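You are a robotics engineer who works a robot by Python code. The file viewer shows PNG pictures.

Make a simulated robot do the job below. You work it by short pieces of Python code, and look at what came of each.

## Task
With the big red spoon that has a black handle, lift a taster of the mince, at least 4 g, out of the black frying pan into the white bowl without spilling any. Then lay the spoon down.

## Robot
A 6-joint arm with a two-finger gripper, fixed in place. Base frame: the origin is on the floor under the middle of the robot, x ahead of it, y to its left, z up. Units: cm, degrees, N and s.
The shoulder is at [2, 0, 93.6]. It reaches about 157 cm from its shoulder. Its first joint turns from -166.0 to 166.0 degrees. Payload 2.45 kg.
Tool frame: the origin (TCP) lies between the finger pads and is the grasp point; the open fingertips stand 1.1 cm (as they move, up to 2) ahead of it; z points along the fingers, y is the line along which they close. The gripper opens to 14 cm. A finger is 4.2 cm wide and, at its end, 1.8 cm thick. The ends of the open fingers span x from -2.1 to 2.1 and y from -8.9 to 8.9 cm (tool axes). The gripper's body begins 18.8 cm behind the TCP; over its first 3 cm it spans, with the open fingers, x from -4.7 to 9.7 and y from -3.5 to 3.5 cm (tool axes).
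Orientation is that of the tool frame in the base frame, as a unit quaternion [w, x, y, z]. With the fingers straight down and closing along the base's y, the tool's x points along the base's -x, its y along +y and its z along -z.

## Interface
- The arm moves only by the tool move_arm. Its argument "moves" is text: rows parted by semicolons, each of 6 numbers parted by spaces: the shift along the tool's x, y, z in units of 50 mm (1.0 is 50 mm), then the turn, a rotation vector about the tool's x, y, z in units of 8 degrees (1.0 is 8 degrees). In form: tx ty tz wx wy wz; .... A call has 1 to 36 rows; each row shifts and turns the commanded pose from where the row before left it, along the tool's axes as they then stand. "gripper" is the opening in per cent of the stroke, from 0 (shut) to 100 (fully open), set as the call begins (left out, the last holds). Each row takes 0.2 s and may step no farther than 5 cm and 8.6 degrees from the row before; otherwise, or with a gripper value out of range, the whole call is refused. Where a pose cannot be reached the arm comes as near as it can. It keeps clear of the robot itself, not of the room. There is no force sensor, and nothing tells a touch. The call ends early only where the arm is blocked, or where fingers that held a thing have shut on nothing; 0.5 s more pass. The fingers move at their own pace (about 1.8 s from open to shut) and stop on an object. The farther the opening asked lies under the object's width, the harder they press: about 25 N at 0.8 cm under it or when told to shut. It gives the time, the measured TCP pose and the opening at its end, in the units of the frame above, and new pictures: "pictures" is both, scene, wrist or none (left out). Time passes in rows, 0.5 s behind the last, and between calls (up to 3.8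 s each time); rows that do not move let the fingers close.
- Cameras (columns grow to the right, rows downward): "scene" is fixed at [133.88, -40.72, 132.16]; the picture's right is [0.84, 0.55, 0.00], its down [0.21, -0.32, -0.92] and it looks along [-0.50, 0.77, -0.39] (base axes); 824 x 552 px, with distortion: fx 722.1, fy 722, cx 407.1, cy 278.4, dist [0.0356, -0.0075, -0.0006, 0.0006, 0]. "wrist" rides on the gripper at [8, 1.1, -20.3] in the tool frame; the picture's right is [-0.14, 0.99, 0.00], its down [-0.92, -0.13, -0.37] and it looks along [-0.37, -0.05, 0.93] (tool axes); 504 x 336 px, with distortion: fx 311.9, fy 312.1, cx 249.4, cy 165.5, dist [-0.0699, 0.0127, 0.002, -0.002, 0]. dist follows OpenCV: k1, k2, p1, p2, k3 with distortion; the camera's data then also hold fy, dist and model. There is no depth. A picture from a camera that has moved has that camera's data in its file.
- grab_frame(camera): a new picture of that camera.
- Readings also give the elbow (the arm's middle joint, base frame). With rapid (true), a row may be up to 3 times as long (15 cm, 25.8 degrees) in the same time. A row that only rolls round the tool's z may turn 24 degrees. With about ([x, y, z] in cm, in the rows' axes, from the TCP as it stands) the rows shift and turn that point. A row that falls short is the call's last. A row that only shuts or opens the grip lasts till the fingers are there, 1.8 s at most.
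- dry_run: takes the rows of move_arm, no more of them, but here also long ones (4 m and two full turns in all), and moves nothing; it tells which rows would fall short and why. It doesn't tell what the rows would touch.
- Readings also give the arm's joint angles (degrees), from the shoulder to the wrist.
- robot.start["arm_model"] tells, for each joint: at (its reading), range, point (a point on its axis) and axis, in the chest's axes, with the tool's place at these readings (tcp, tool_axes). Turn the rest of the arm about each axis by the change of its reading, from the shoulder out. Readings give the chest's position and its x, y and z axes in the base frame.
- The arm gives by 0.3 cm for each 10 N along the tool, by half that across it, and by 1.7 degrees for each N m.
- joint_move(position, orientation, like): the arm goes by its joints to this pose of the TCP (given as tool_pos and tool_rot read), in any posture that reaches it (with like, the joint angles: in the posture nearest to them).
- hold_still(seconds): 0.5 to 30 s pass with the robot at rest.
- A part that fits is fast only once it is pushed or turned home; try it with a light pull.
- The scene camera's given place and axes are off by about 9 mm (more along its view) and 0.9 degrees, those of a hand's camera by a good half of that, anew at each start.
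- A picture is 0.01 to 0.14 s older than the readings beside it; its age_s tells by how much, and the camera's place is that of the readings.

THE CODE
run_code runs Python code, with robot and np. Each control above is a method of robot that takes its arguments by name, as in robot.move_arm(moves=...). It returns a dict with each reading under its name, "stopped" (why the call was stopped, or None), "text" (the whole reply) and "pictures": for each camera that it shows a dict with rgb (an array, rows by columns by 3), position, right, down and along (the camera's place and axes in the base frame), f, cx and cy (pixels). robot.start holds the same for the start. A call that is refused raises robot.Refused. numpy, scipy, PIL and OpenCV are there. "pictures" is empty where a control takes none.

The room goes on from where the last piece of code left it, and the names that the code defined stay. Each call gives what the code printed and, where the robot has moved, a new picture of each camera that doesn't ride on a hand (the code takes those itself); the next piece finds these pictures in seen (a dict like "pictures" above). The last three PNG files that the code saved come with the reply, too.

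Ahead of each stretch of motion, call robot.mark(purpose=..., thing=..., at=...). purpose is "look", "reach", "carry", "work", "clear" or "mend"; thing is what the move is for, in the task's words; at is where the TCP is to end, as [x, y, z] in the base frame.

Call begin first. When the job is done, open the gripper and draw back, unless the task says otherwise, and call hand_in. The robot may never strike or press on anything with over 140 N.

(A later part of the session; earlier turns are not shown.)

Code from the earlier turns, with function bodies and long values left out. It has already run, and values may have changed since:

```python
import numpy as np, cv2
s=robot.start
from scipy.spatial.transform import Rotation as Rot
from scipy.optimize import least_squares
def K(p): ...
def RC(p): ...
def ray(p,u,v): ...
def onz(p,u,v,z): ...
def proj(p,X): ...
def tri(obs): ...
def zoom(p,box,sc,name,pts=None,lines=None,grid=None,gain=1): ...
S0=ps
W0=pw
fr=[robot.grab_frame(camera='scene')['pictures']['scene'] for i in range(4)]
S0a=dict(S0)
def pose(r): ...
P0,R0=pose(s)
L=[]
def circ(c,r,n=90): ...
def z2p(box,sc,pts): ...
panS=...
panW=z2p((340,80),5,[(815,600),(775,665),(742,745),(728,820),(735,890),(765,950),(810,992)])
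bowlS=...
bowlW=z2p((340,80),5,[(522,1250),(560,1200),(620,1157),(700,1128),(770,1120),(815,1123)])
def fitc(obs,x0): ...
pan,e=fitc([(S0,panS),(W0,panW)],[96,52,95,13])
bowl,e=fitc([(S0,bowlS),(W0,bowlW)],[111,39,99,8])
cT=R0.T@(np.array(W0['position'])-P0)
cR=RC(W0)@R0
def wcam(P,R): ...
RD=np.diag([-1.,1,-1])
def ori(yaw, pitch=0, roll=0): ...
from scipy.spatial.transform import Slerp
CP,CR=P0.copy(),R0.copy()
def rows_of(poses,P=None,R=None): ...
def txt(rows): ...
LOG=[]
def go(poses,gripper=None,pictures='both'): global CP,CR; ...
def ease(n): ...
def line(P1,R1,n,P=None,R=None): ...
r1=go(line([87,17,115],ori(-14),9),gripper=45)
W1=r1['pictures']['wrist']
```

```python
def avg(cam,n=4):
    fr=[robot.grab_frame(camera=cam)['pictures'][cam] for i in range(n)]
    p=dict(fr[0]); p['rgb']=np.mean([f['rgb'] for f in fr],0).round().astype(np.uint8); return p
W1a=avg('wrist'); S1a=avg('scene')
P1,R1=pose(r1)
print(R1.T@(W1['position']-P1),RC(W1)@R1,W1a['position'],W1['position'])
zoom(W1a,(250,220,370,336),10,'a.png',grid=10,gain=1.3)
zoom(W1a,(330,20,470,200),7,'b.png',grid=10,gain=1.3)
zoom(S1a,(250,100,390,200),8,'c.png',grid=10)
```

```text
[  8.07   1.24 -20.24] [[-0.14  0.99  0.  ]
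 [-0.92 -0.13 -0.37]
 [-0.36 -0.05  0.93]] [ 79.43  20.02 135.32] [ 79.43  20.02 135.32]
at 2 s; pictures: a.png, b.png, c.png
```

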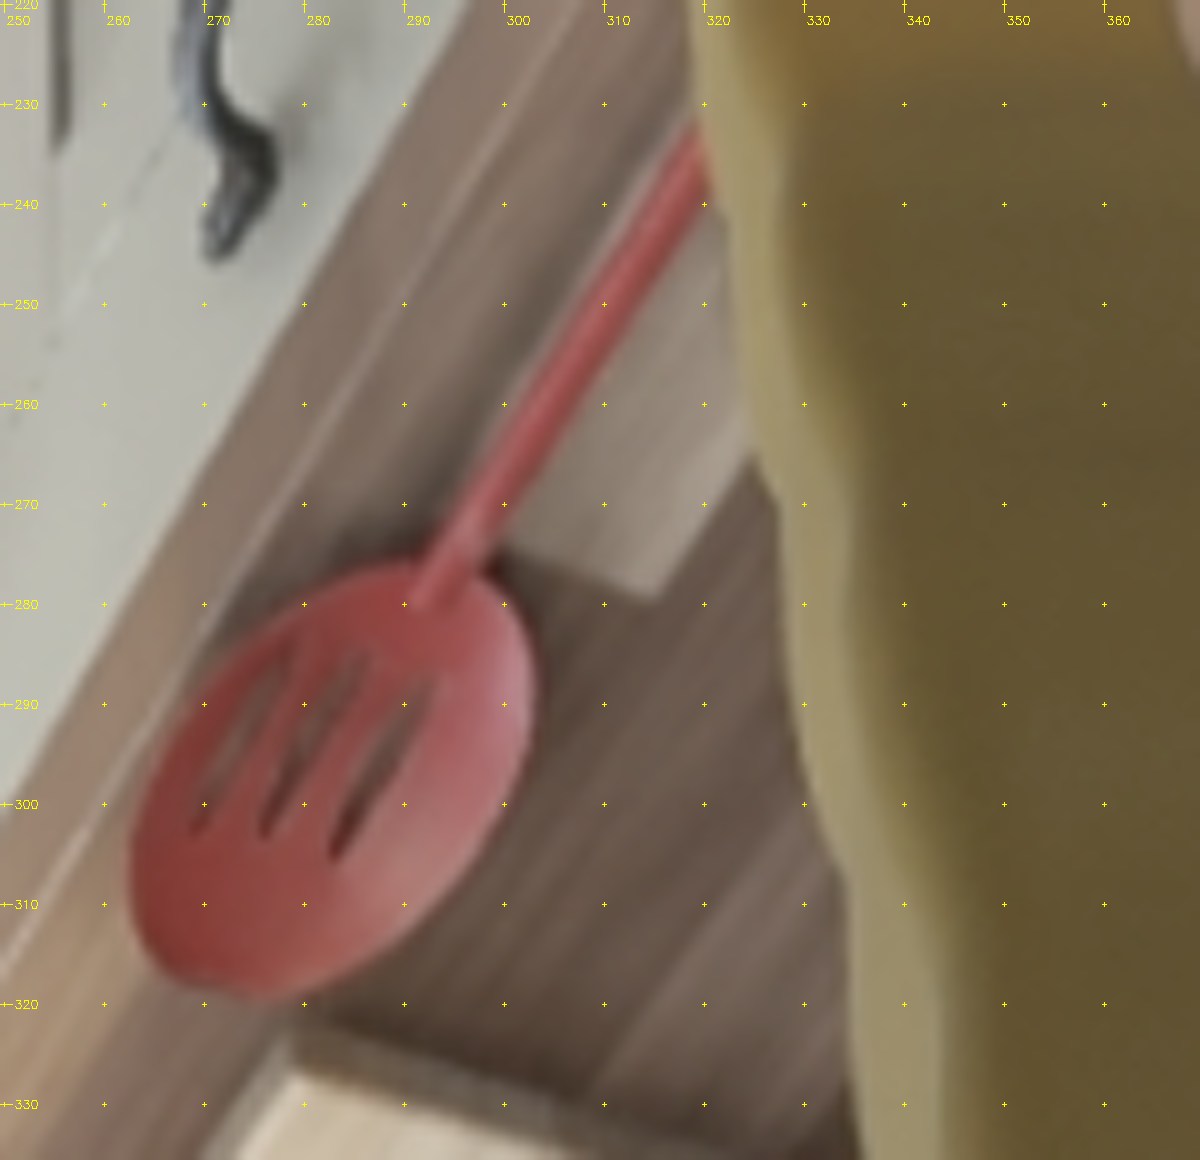

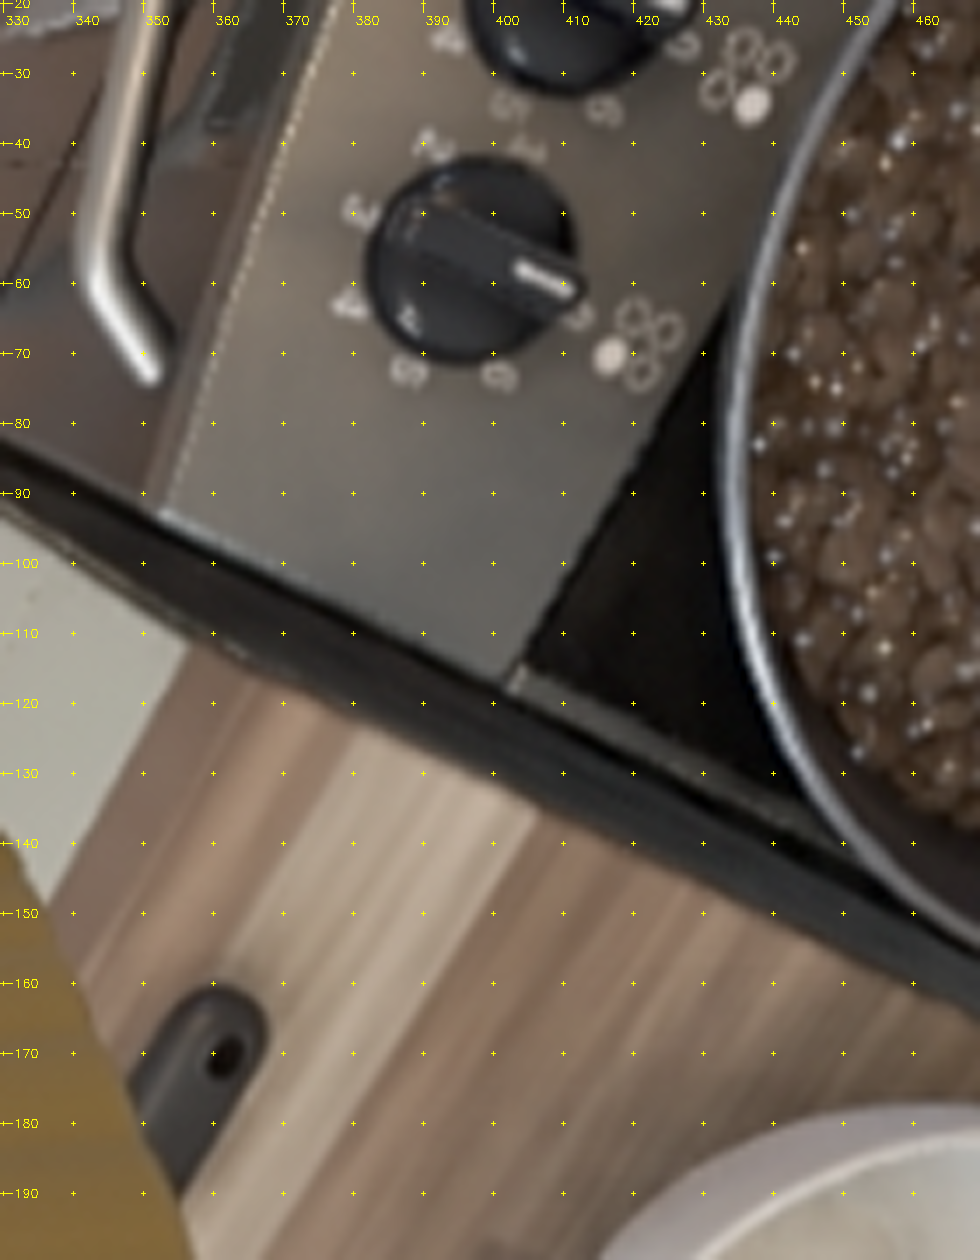

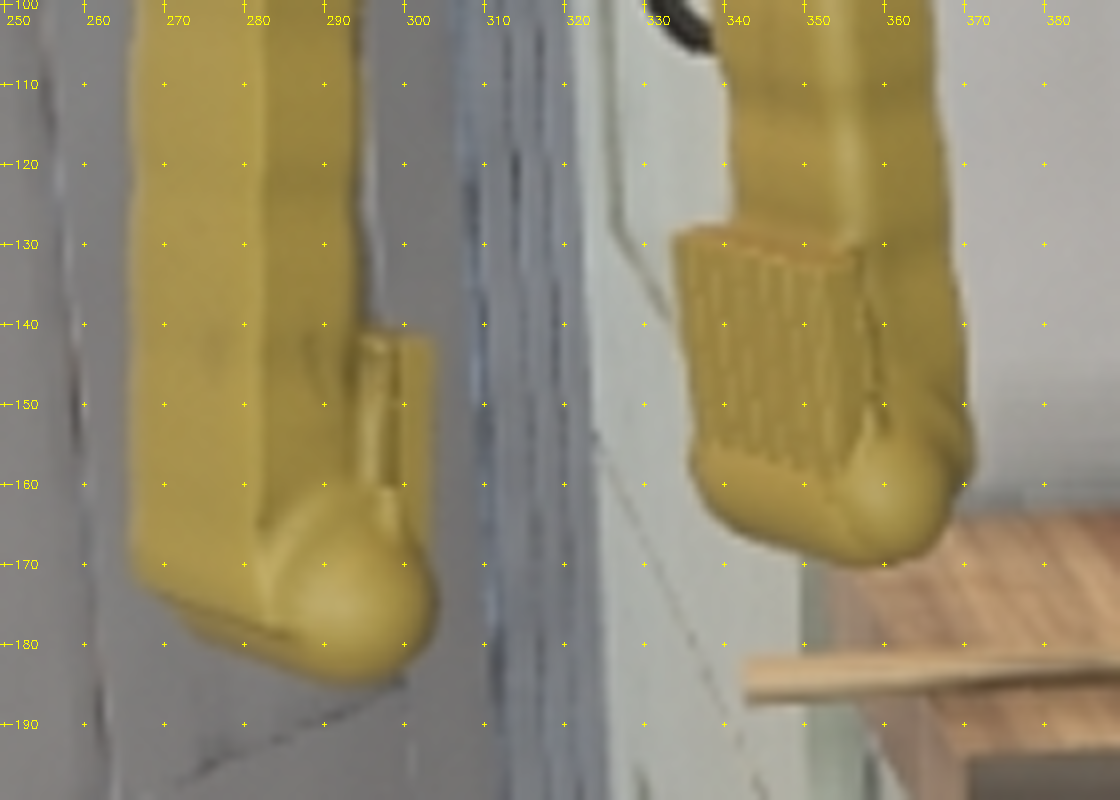

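```python
CAM={'S':S0a,'W0':W0,'W1':W1a}
OBS={
'panel':{'S':(432.5,358),'W0':(419,203),'W1':(353,93)},
'dot2':{'S':(455,302.5),'W0':(498.3,177),'W1':(437,34.5)},
'dot1':{'W0':(474.3,199.3),'W1':(416.7,70.4)},
'c_stripR':{'S':(498.5,315),'W0':(455.5,251),'W1':(406.5,135.5)},
'c_stripL':{'S':(464,318),'W0':(440,238.5),'W1':(378,122)},
'c_stripC':{'S':(597,446.3),'W1':(315.2,280)},
'hole':{'S':(484.8,332),'W1':(361.5,170.5)},
'sl_t':{'S':(551.5,468),'W1':(279.5,283.5)},
'sm_t':{'S':(565.5,468.3),'W1':(286.5,284.5)},
'sm_b':{'S':(589.5,499),'W1':(275.7,303.7)},
'sr_t':{'S':(580,465.8),'W1':(293,287)},
'sr_b':{'S':(605,495.5),'W1':(282.7,305.8)},
'k4':{'S':(423.5,330),'W0':(447.5,185.5),'W1':(379.5,63)},
'k5':{'S':(432,334.5),'W0':(451.5,195),'W1':(388,72.7)},
'k24':{'S':(409.7,315),'W0':(467.7,160.3),'W1':(393.5,25.3)},
'board':{'S':(648,524),'W1':(278.5,327.5)},
}
def adj(p,d):
    q=dict(p); M=RC(p); U,_,Vt=np.linalg.svd(M); M=U@Vt
    q['position']=np.array(p['position'])+M.T@d[:3]
    q['right'],q['down'],q['along']=Rot.from_rotvec(d[3:],degrees=True).as_matrix()@M
    return q
EXTRA=[]
def BA(verbose=True):
    global dS,dW,PT,CC,ZC
    names=list(OBS); wn=[c for c in CAM if c!='S']
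    X0=np.array([tri([(CAM[c],*uv) for c,uv in OBS[n].items()])[0] for n in names])
    def cams(x):
        C={'S':adj(CAM['S'],x[:6])}
        for i,c in enumerate(wn): C[c]=adj(CAM[c],x[6:12]+x[13+6*i:19+6*i])
        return C
    o=13+6*len(wn)
    def f(x):
        C=cams(x); X=x[o:].reshape(-1,3)
        r=[x[:6]/[.5,.5,.8,.55,.55,.55],x[6:12]/[.3,.3,.45,.3,.3,.3],x[13:o]/np.tile([.1,.1,.1,.08,.08,.08],len(wn))]
        for n,Xi in zip(names,X):
            for c,uv in OBS[n].items(): r.append((proj(C[c],Xi)[0]-uv)/.6)
            if n.startswith('c_'): r.append([(Xi[2]-x[12])/.05])
            if n.startswith('f_'): r.append([Xi[2]/.1])
        for e in EXTRA: r.append(e(C,x))
        return np.concatenate(r)
    res=least_squares(f,np.r_[np.zeros(12),92,np.zeros(6*len(wn)),X0.ravel()],loss='soft_l1')
    x=res.x; dS,dW,ZC=x[:6],x[6:12],x[12]; CC=cams(x); PT=dict(zip(names,x[o:].reshape(-1,3)))
    sd=np.sqrt(np.diag(np.linalg.inv(res.jac.T@res.jac)))
    print('dS',dS,sd[:6],'\ndW',dW,sd[6:12],'\nZC',ZC,sd[12],'cost',res.cost)
    if verbose:
        for i,n in enumerate(names): print(n,PT[n],sd[o+3*i:o+3*i+3],{c:np.round(proj(CC[c],PT[n])[0]-uv,1).tolist() for c,uv in OBS[n].items()})
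BA()
for n,a,dz in [('hend',(482,331),1),('neck',(516,383),1.3),('bowlstart',(558,446),2),('tip',(612,508),2.5)]:
    print(n,onz(CC['S'],*a,ZC+dz))
```

```text
dS [ 0.33  0.31  0.01 -0.12 -0.83  0.24] [0.52 0.54 0.68 0.3  0.35 0.49] 
dW [-0.07 -0.   -0.24 -0.3  -0.02  0.  ] [0.3  0.29 0.49 0.39 0.26 0.26] 
ZC 91.7598622806078 0.6359758407484924 cost 46.91261639555527
panel [92.1  32.77 85.16] [0.42 0.56 0.69] {'S': [-0.6, 0.2], 'W0': [0.2, -0.2], 'W1': [0.5, 0.6]}
dot2 [87.79 46.68 86.89] [0.45 0.72 0.73] {'S': [-0.4, 0.1], 'W0': [-0.1, -0.1], 'W1': [0.5, 0.3]}
dot1 [91.73 42.45 87.09] [0.45 0.67 0.79] {'W0': [0.0, -0.0], 'W1': [-0.0, 0.0]}
c_stripR [99.3  36.93 91.74] [0.41 0.56 0.64] {'S': [-1.0, 0.1], 'W0': [0.6, 0.5], 'W1': [0.1, 0.3]}
c_stripL [95.88 33.53 91.75] [0.41 0.55 0.64] {'S': [-2.4, 0.2], 'W0': [0.0, -0.1], 'W1': [1.4, 0.9]}
c_stripC [119.4   16.32  91.79] [0.42 0.44 0.63] {'S': [0.1, 0.2], 'W1': [-0.1, -0.7]}
hole [101.4   28.88  93.28] [0.39 0.48 0.61] {'S': [-0.3, 0.1], 'W1': [0.3, 0.2]}
sl_t [117.33  10.25  92.37] [0.41 0.42 0.61] {'S': [0.1, -0.1], 'W1': [-0.2, -0.1]}
sm_t [118.25  11.25  92.09] [0.41 0.43 0.62] {'S': [0.1, -0.1], 'W1': [-0.2, -0.2]}
sm_b [121.48   8.06  92.43] [0.42 0.43 0.63] {'S': [0.0, -0.0], 'W1': [-0.0, -0.0]}
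sr_t [119.22  12.18  92.16] [0.42 0.43 0.62] {'S': [0.0, -0.0], 'W1': [-0.0, -0.0]}
sr_b [122.42   9.1   92.49] [0.43 0.43 0.63] {'S': [-0.1, 0.0], 'W1': [0.1, 0.1]}
k4 [88.45 37.24 86.48] [0.44 0.62 0.7 ] {'S': [2.4, -0.2], 'W0': [-0.0, 0.2], 'W1': [-1.9, -1.2]}
k5 [90.7  38.51 85.95] [0.43 0.62 0.72] {'S': [12.3, -0.7], 'W0': [-0.4, -0.6], 'W1': [-0.5, -0.1]}
k24 [84.02 40.78 86.21] [0.45 0.67 0.71] {'S': [2.7, -0.1], 'W0': [-0.0, 0.3], 'W1': [-1.4, -1.1]}
board [126.44   6.77  93.22] [0.44 0.44 0.64] {'S': [0.0, -0.0], 'W1': [-0.0, -0.0]}
hend [100.57  29.91  92.76]
neck [109.2   20.61  93.06]
bowlstart [117.23  11.68  93.76]
tip [123.86   5.74  94.26]
at 2 s; pictures: none, as the robot has not moved
```

```python
OBS['k4']['S']=(432,334.5); OBS['k24']['S']=(417,319); del OBS['k5']['S']; del OBS['c_stripL']
robot.mark(purpose='reach',thing='big red spoon with the black handle',at=[105.6,24.4,94])
r2=go(line([105.6,24.4,101.5],ori(-46),10),gripper=40)
W2=avg('wrist');S2=avg('scene')
zoom(W2,(0,0,504,336),3,'a.png',grid=40,gain=1.2)
zoom(S2,(430,220,590,400),7,'b.png',grid=10,gain=1.2)
```

```text
t 4.9 stopped None pos [105.51  24.17 101.7 ] err [-0.09 -0.23  0.2 ] roterr [ 0.17 -0.2  -0.2 ] grip 5.63 q [-13.2, 43.4, 0.0, 59.4, -0.2, 77.2, 59.2]
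at 5 s; pictures: scene, a.png, b.png
```

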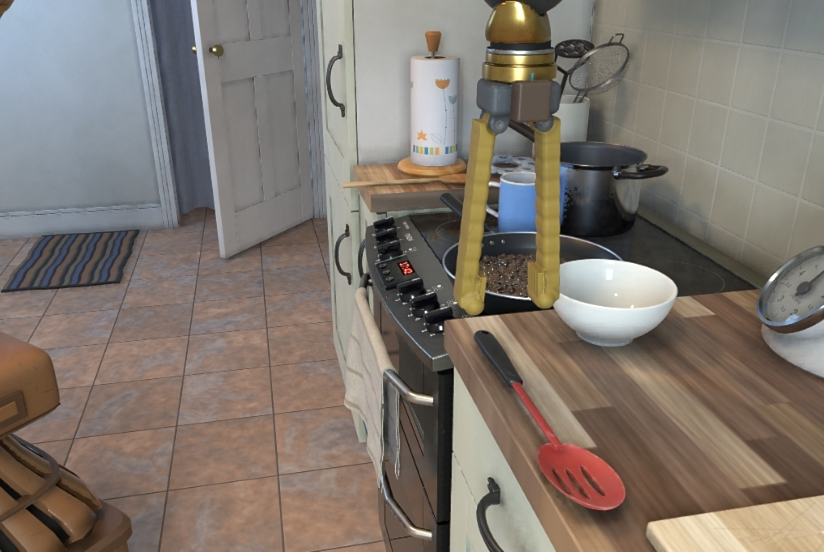

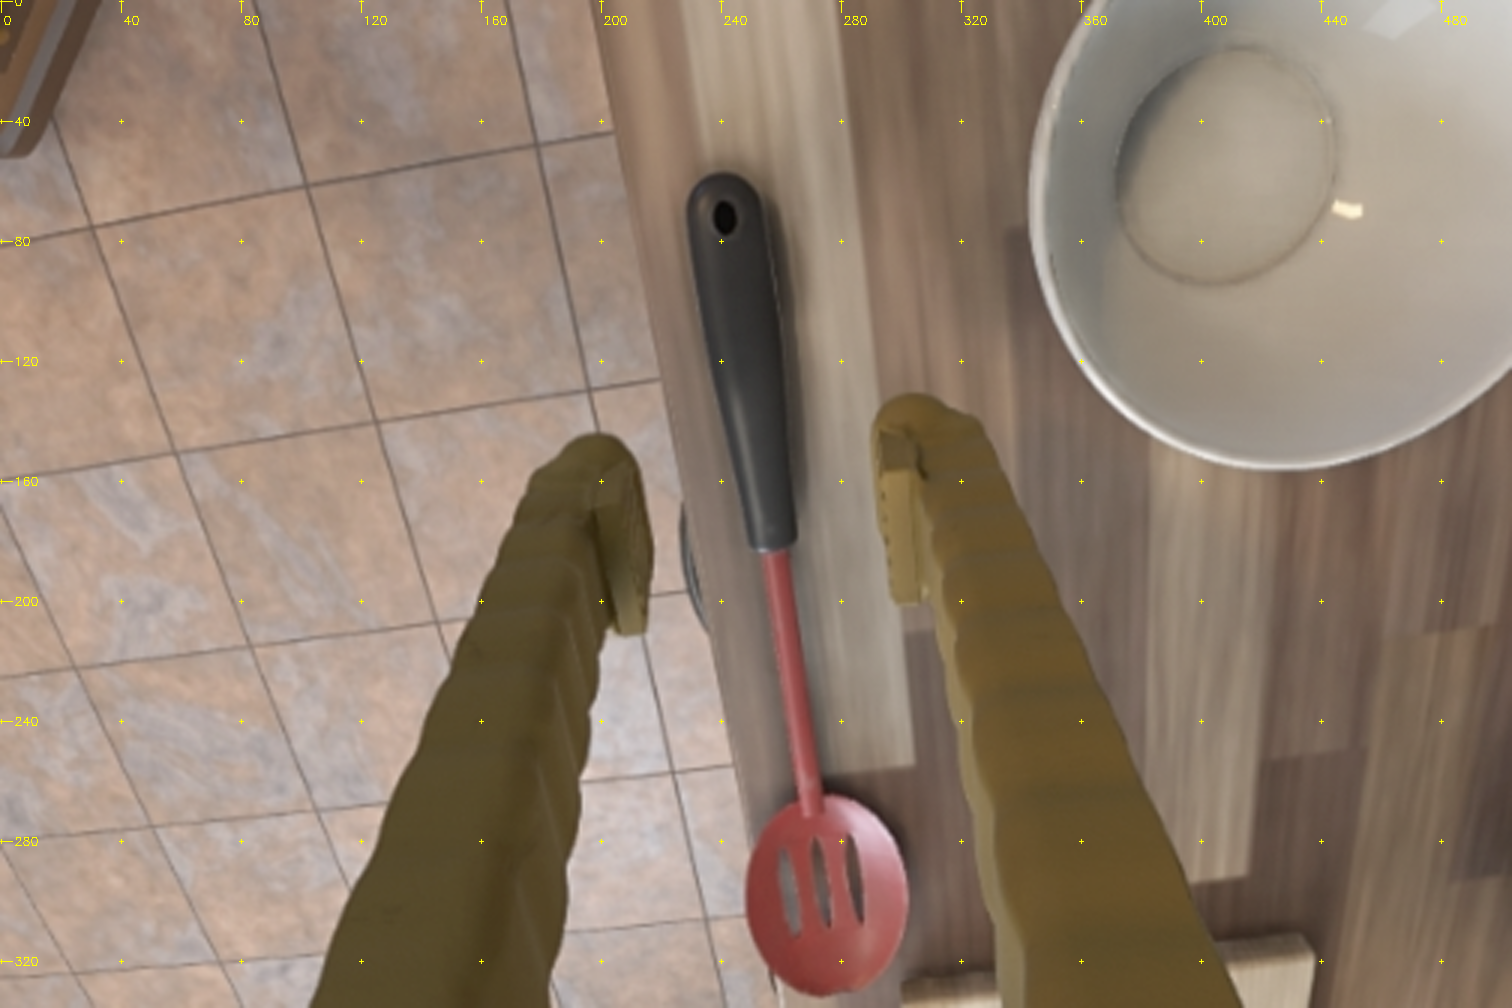

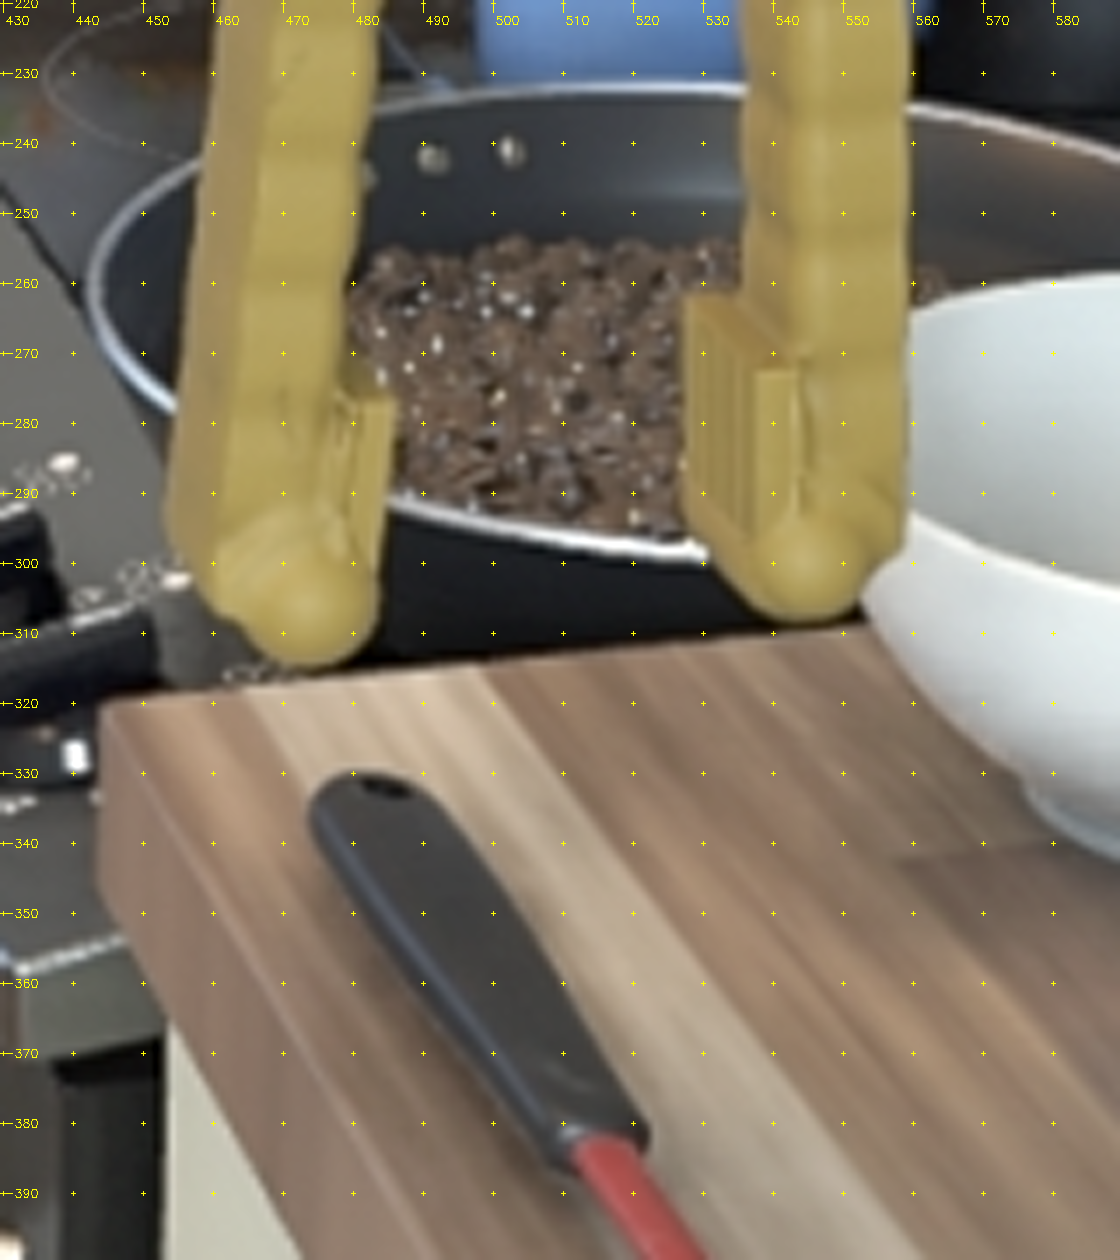

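```python
zoom(W2,(230,230,450,336),6,'a.png',grid=10,gain=1.3)
zoom(W2,(170,45,350,225),7,'b.png',grid=10,gain=1.4)
zoom(S0a,(540,380,824,552),5,'c.png',grid=20,gain=1.2)
```

```text
at 5 s; pictures: a.png, b.png, c.png
```

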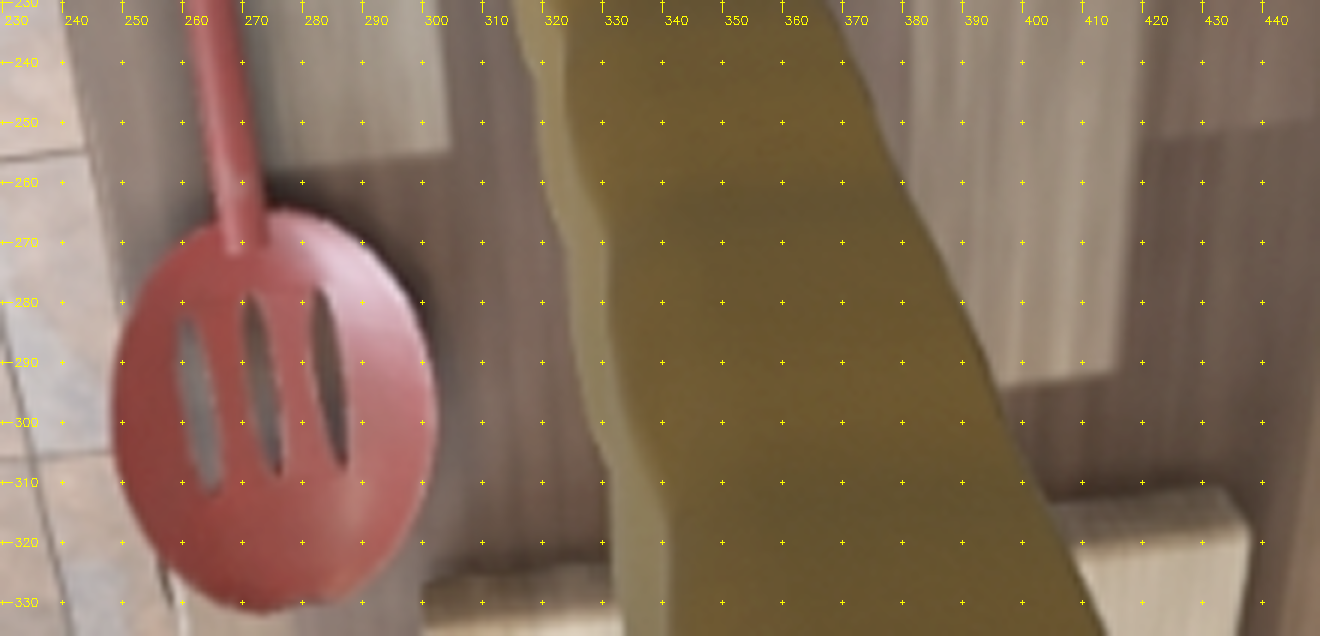

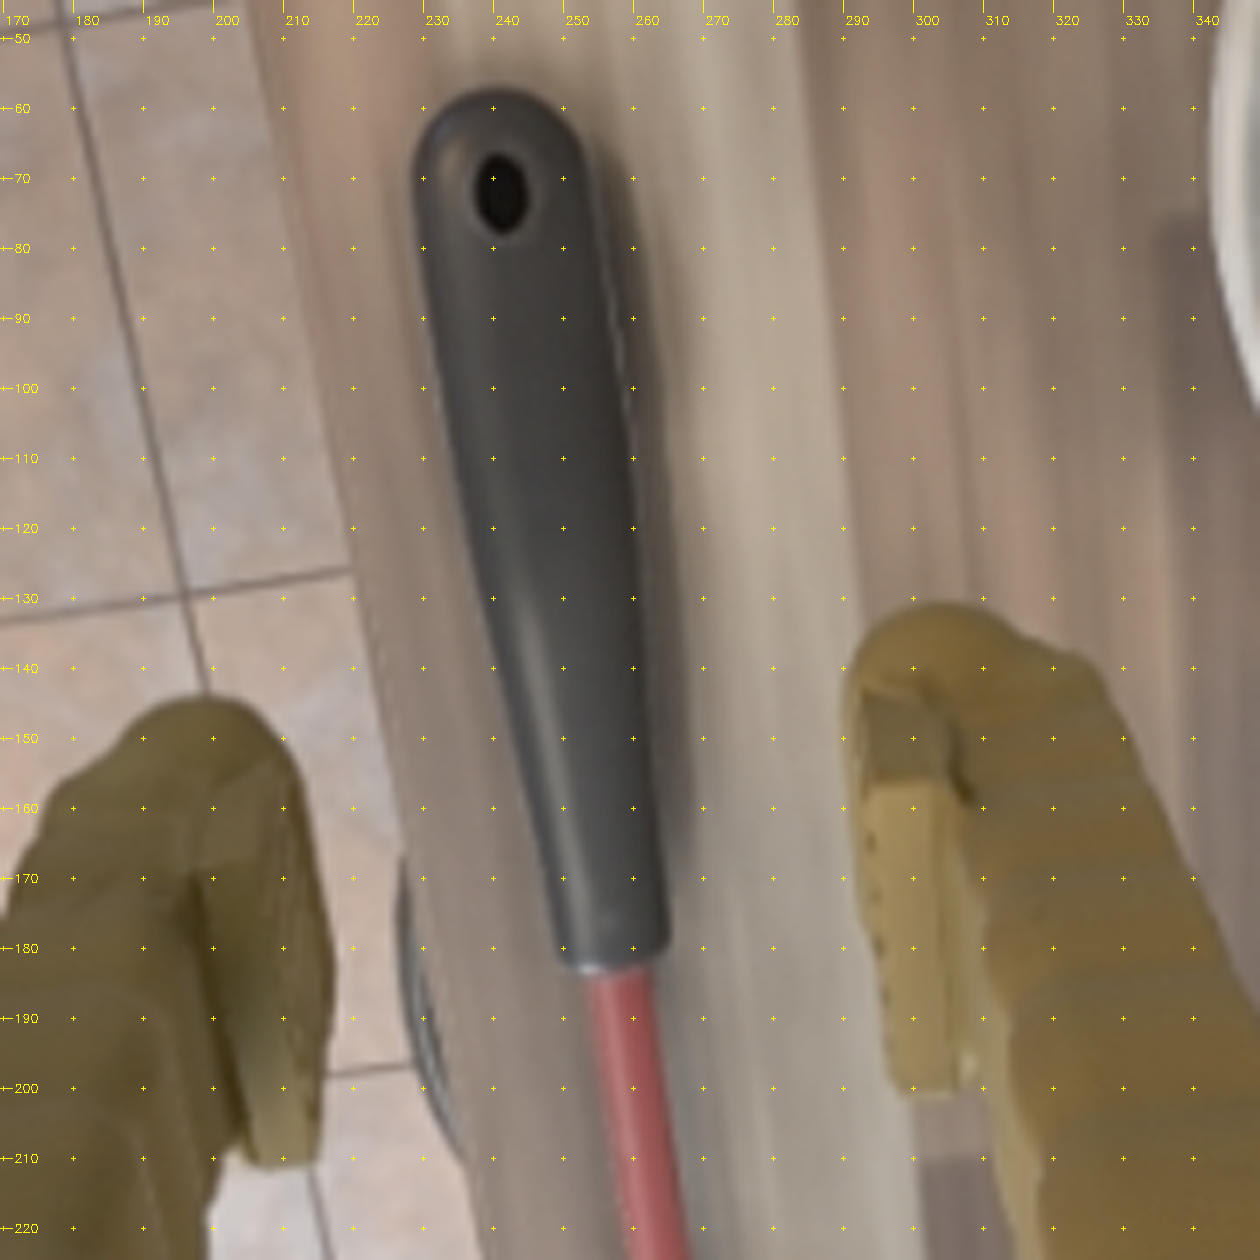

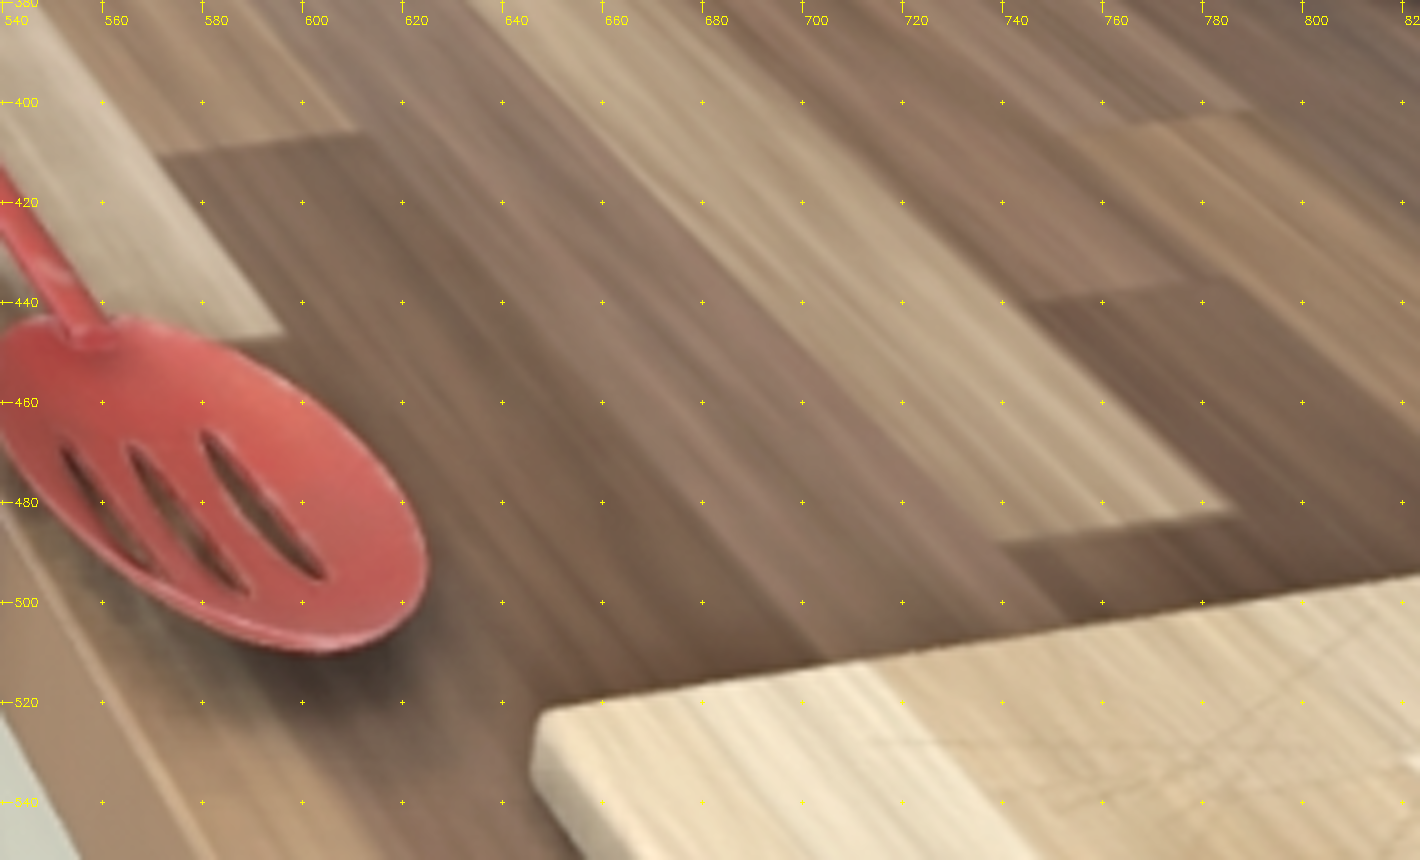

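```python
CAM['W2']=W2
for n,uv in {'c_stripC':(304.8,254.6),'hole':(241.2,72.2),'sl_t':(260,282),'sm_t':(271.3,278),'sm_b':(276.2,309.5),'sr_t':(282.5,277),'sr_b':(286.8,308.2)}.items(): OBS[n]['W2']=uv
OBS['c_s2']={'S':(787.5,482),'W2':(416,291.3)}
OBS['c_s3']={'S':(745,439.5),'W2':(420,253)}
OBS['c_s4']={'S':(571.5,411),'W2':(300.7,210.3)}
OBS['c_s5']={'S':(557,342.3),'W2':(334.5,76)}
OBS['neck']={'S':(516,381.3),'W2':(257.8,183.3)}
OBS['shaftend']={'S':(558.3,447.5),'W2':(270.8,271.3)}
cT=np.array([8,1.1,-20.3])
def toolof(w):
    R=RC(w).T@cR; U,_,Vt=np.linalg.svd(R); R=U@Vt
    return np.array(w['position'])-R@cT,R
P2,R2=pose(r2)
TP=[((P0+toolof(W0)[0])/2,R0),((P1+toolof(W1)[0])/2,R1),((P2+toolof(W2)[0])/2,R2)]
print([t[0] for t in TP],toolof(W2)[0])
def tips(C,x):
    r=[]
    for (P,R),g,zc,uvs in [(TP[0],14,.15,[(19,163),(160.5,133.5)]),(TP[1],6.3,.97,[(293,174.7),(358.5,160.7)]),(TP[2],5.6,1.0,[(473.5,305),(544.7,299)])]:
        for sg,uv in zip((-1,1),uvs): r+=list((proj(C['S'],P+R@np.array([-1.15,sg*(g/2+.95),zc]))[0]-uv)/1.5)
    w=adj(wcam(np.zeros(3),np.eye(3)),x[6:12])
    for g,zc,uvs in [(5.6,1.0,[(200,157),(303.5,144.2)]),(14,.15,[(141,168),(364.5,140)])]:
        for sg,uv in zip((-1,1),uvs): r+=list((proj(w,[1.15,sg*(g/2+.95),zc])[0]-uv)/1.5)
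    return np.array(r)
EXTRA=[tips]
BA()
print(tips(CC,np.r_[dS,dW])*1.5)
h=PT['sm_b']-PT['hole']; print(np.degrees(np.arctan2(h[1],h[0])))
h=PT['shaftend']-PT['hole']; yaw0=np.degrees(np.arctan2(h[1],h[0]));print(yaw0)
A=Rot.from_euler('z',yaw0,degrees=True).as_matrix(); O=np.r_[PT['hole'][:2],ZC]
for n in ['hole','neck','shaftend','sl_t','sm_t','sr_t','sm_b','sr_b']: print(n,A.T@(PT[n]-O))
for a,b in [((228.5,70),(253.7,68)),((229.8,85),(256,82)),((232.3,100),(258.7,97)),((236.2,120),(260.7,117)),((240.5,140),(261.7,137)),((245.3,160),(262.7,158)),((249,180),(265.2,178))]:
    a=A.T@(onz(CC['W2'],*a,ZC+1)-O);b=A.T@(onz(CC['W2'],*b,ZC+1)-O);print(a,b,b[1]-a[1])
print(A.T@(onz(CC['W2'],240,57,ZC+.8)-O))
```

```text
[array([ 68.13,   3.15, 116.62]), array([ 86.92,  16.9 , 115.05]), array([105.37,  24.22, 101.73])] [105.24  24.27 101.77]
dS [ 0.8  -0.1  -0.37 -0.03 -0.13 -0.18] [0.36 0.25 0.24 0.18 0.25 0.15] 
dW [-0.21 -0.26 -0.17 -0.07  0.16  0.18] [0.11 0.1  0.14 0.22 0.21 0.21] 
ZC 92.01945656637717 0.14184050556847116 cost 13.470548017216903
panel [91.65 32.19 85.56] [0.13 0.17 0.18] {'S': [0.1, -0.1], 'W0': [0.0, -0.4], 'W1': [-0.1, 0.2]}
dot2 [87.35 45.87 87.33] [0.16 0.24 0.22] {'S': [0.2, -0.1], 'W0': [-0.2, -0.0], 'W1': [-0.0, -0.1]}
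dot1 [91.37 41.87 87.34] [0.21 0.3  0.43] {'W0': [-0.0, 0.0], 'W1': [0.0, -0.0]}
c_stripR [98.84 36.43 92.  ] [0.14 0.17 0.15] {'S': [-0.6, 0.1], 'W0': [0.6, 0.4], 'W1': [0.0, 0.2]}
c_stripC [119.05  16.04  92.01] [0.13 0.14 0.14] {'S': [0.2, -0.1], 'W1': [-0.2, -0.3], 'W2': [-0.0, 0.1]}
hole [100.91  28.49  93.54] [0.11 0.12 0.14] {'S': [-0.4, -0.0], 'W1': [0.1, -0.1], 'W2': [0.2, 0.1]}
sl_t [116.99  10.03  92.55] [0.13 0.14 0.14] {'S': [-0.0, -0.0], 'W1': [-0.1, -0.1], 'W2': [0.1, 0.0]}
sm_t [117.9   11.08  92.23] [0.13 0.14 0.14] {'S': [0.1, -0.0], 'W1': [0.0, -0.4], 'W2': [-0.0, 0.2]}
sm_b [121.21   7.8   92.66] [0.14 0.16 0.15] {'S': [0.1, -0.0], 'W1': [-0.2, 0.5], 'W2': [-0.2, -0.4]}
sr_t [118.87  12.03  92.29] [0.13 0.15 0.14] {'S': [0.0, 0.0], 'W1': [0.4, -0.3], 'W2': [-0.1, 0.3]}
sr_b [122.14   8.82  92.73] [0.14 0.16 0.15] {'S': [-0.1, 0.0], 'W1': [-0.1, 0.7], 'W2': [0.1, -0.3]}
k4 [88.54 37.2  86.  ] [0.14 0.2  0.19] {'S': [0.0, 0.1], 'W0': [0.1, 0.2], 'W1': [-0.0, -0.1]}
k5 [90.37 37.94 86.4 ] [0.21 0.27 0.43] {'W0': [0.1, -0.1], 'W1': [-0.1, 0.1]}
k24 [83.98 40.6  85.86] [0.16 0.22 0.21] {'S': [0.3, -0.1], 'W0': [-0.2, 0.1], 'W1': [-0.2, -0.3]}
board [126.18   6.59  93.39] [0.15 0.18 0.17] {'S': [-0.1, 0.0], 'W1': [0.2, 0.1]}
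c_s2 [134.36  20.02  92.02] [0.17 0.19 0.15] {'S': [0.3, -0.3], 'W2': [-0.6, -0.1]}
c_s3 [130.23  24.43  92.05] [0.16 0.18 0.15] {'S': [-0.3, 0.6], 'W2': [0.4, -0.1]}
c_s4 [114.87  20.36  92.  ] [0.13 0.14 0.14] {'S': [-0.5, -0.1], 'W2': [0.5, 0.3]}
c_s5 [108.14  33.33  92.04] [0.12 0.15 0.15] {'S': [0.1, 0.4], 'W2': [-0.0, -0.1]}
neck [108.65  20.61  93.28] [0.11 0.12 0.13] {'S': [-0.1, 0.0], 'W2': [0.1, 0.0]}
shaftend [116.65  12.42  93.12] [0.13 0.14 0.14] {'S': [0.3, -0.0], 'W2': [-0.5, -0.1]}
[-0.67 -0.3  -0.73  0.16  2.32  0.02  0.29  0.79  1.73 -0.42 -1.28 -0.17
  0.07 -0.15 -0.75 -0.49 -0.19  0.41  0.36 -0.11]
-45.53858751170068
-45.58510683374462
hole [0.   0.   1.52]
neck [11.04  0.02  1.26]
shaftend [22.49 -0.    1.1 ]
sl_t [24.44 -1.43  0.53]
sm_t [24.33 -0.04  0.21]
sr_t [24.32  1.31  0.27]
sm_b [28.98  0.02  0.64]
sr_b [28.9   1.4   0.71]
[-0.32 -1.14  1.  ] [-0.18  1.13  1.  ] 2.2691991602268162
[ 1.01 -1.24  1.  ] [1.07 1.16 1.  ] 2.406919443723565
[ 2.4  -1.23  1.  ] [2.46 1.23 1.  ] 2.463763003868891
[ 4.32 -1.17  1.  ] [4.35 1.17 1.  ] 2.340424365173434
[ 6.34 -1.06  1.  ] [6.32 1.02 1.  ] 2.0782645957206096
[ 8.46 -0.9   1.  ] [8.48 0.84 1.  ] 1.7420935478992363
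[10.67 -0.84  1.  ] [10.67  0.82  1.  ] 1.6657929819819586
[-1.28  0.04  0.8 ]
at 5 s; pictures: none, as the robot has not moved
```

```python
WT=adj(wcam(np.zeros(3),np.eye(3)),dW)
Pb=CC['W2']['position']-R2@WT['position']; print('BA tool',Pb,'cmd',CP)
off=(Pb+TP[2][0])/2-CP; print(off)
G=O+A@np.array([9.0,0,2.05]); print(G)
robot.mark(purpose='reach',thing='big red spoon with the black handle',at=[round(float(v),1) for v in G])
Pa=CP.copy(); Pg=G-off
ps_=[]
for u,v in zip(ease(8),np.r_[ease(6),1,1]):
    ps_.append((np.r_[Pa[:2]+(Pg[:2]-Pa[:2])*v,Pa[2]+(Pg[2]-Pa[2])*u],ori(-46+(yaw0-.1+46)*v)))
r3=go(ps_,gripper=30)
W3=avg('wrist');S3=avg('scene')
zoom(W3,(0,0,504,336),3,'a.png',grid=40,gain=1.2)
zoom(S3,(440,310,580,430),9,'b.png',grid=10,gain=1.2)
print(toolof(W3)[0])
```

```text
BA tool [105.28  24.28 101.73] cmd [105.6  24.4 101.5]
[-0.27 -0.15  0.23]
[107.21  22.06  94.07]
t 6.7 stopped None pos [107.35  22.2   94.02] err [-0.13 -0.01  0.18] roterr [ 0.06 -0.15  0.11] grip 4.24 q [-12.0, 46.2, 0.0, 61.9, -0.2, 71.8, 58.0]
[107.34  22.28  94.  ]
at 7 s; pictures: scene, a.png, b.png
```

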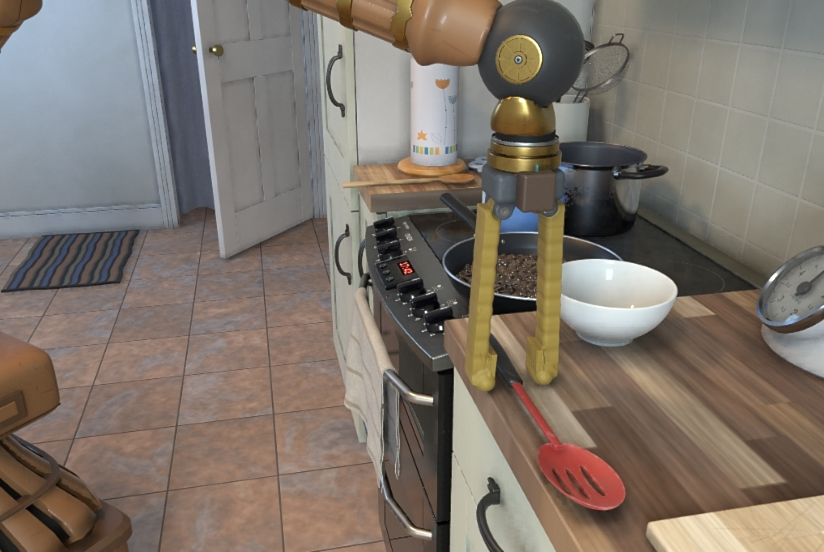

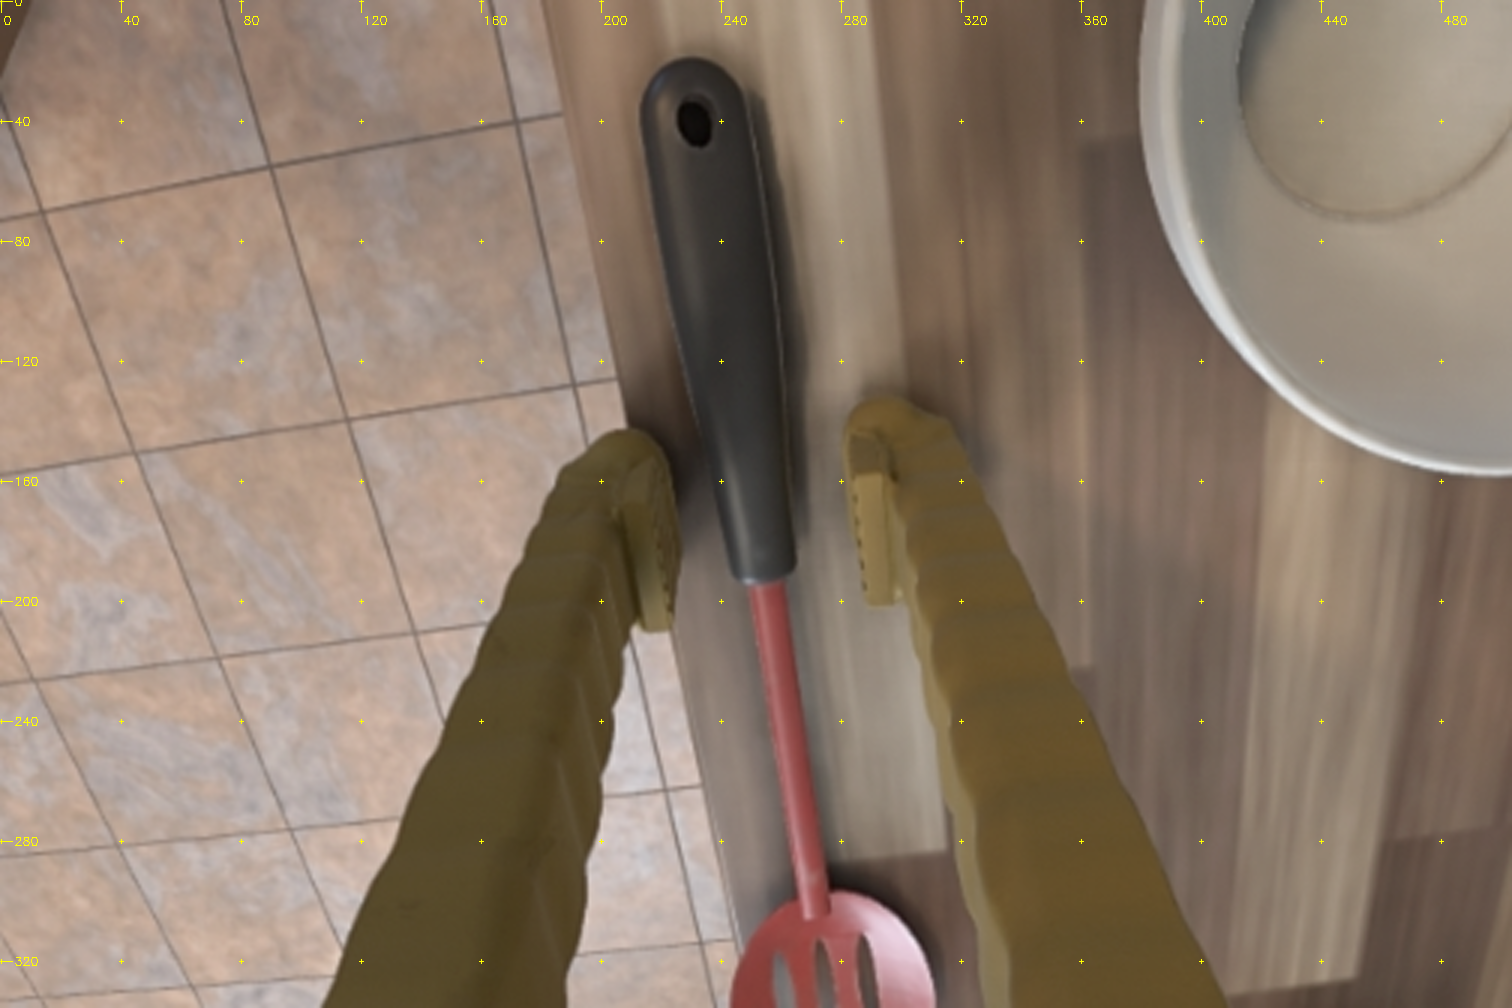

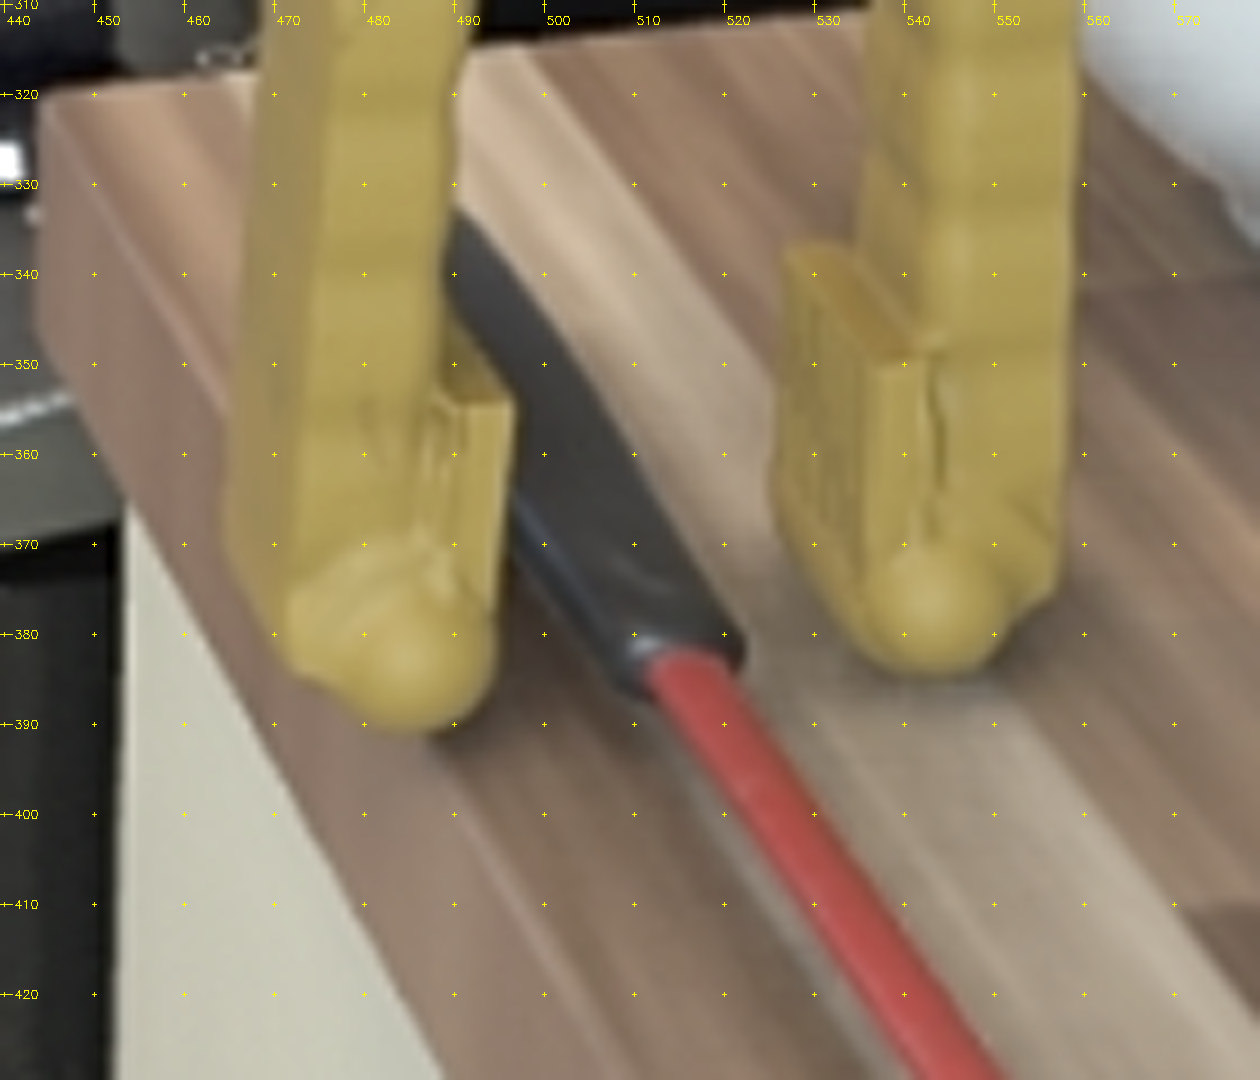

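```python
Pn=CP+CR@np.array([0,-.2,0.02])
r4=go(line(Pn,CR,2)+[(Pn,CR)]*3,gripper=0)
W4=avg('wrist');S4=avg('scene')
zoom(W4,(0,0,504,336),3,'a.png',grid=40,gain=1.2)
zoom(S4,(450,320,650,530),6,'b.png',grid=20,gain=1.2)
print(toolof(W4)[0])
```

```text
t 7.7 stopped None pos [107.35  22.02  94.  ] err [ 0.01 -0.05  0.18] roterr [ 0.02 -0.26 -0.25] grip 2.09 q [-11.9, 46.1, 0.0, 62.1, -0.1, 71.7, 57.4]
[107.13  22.09  94.1 ]
at 8 s; pictures: scene, a.png, b.png
```

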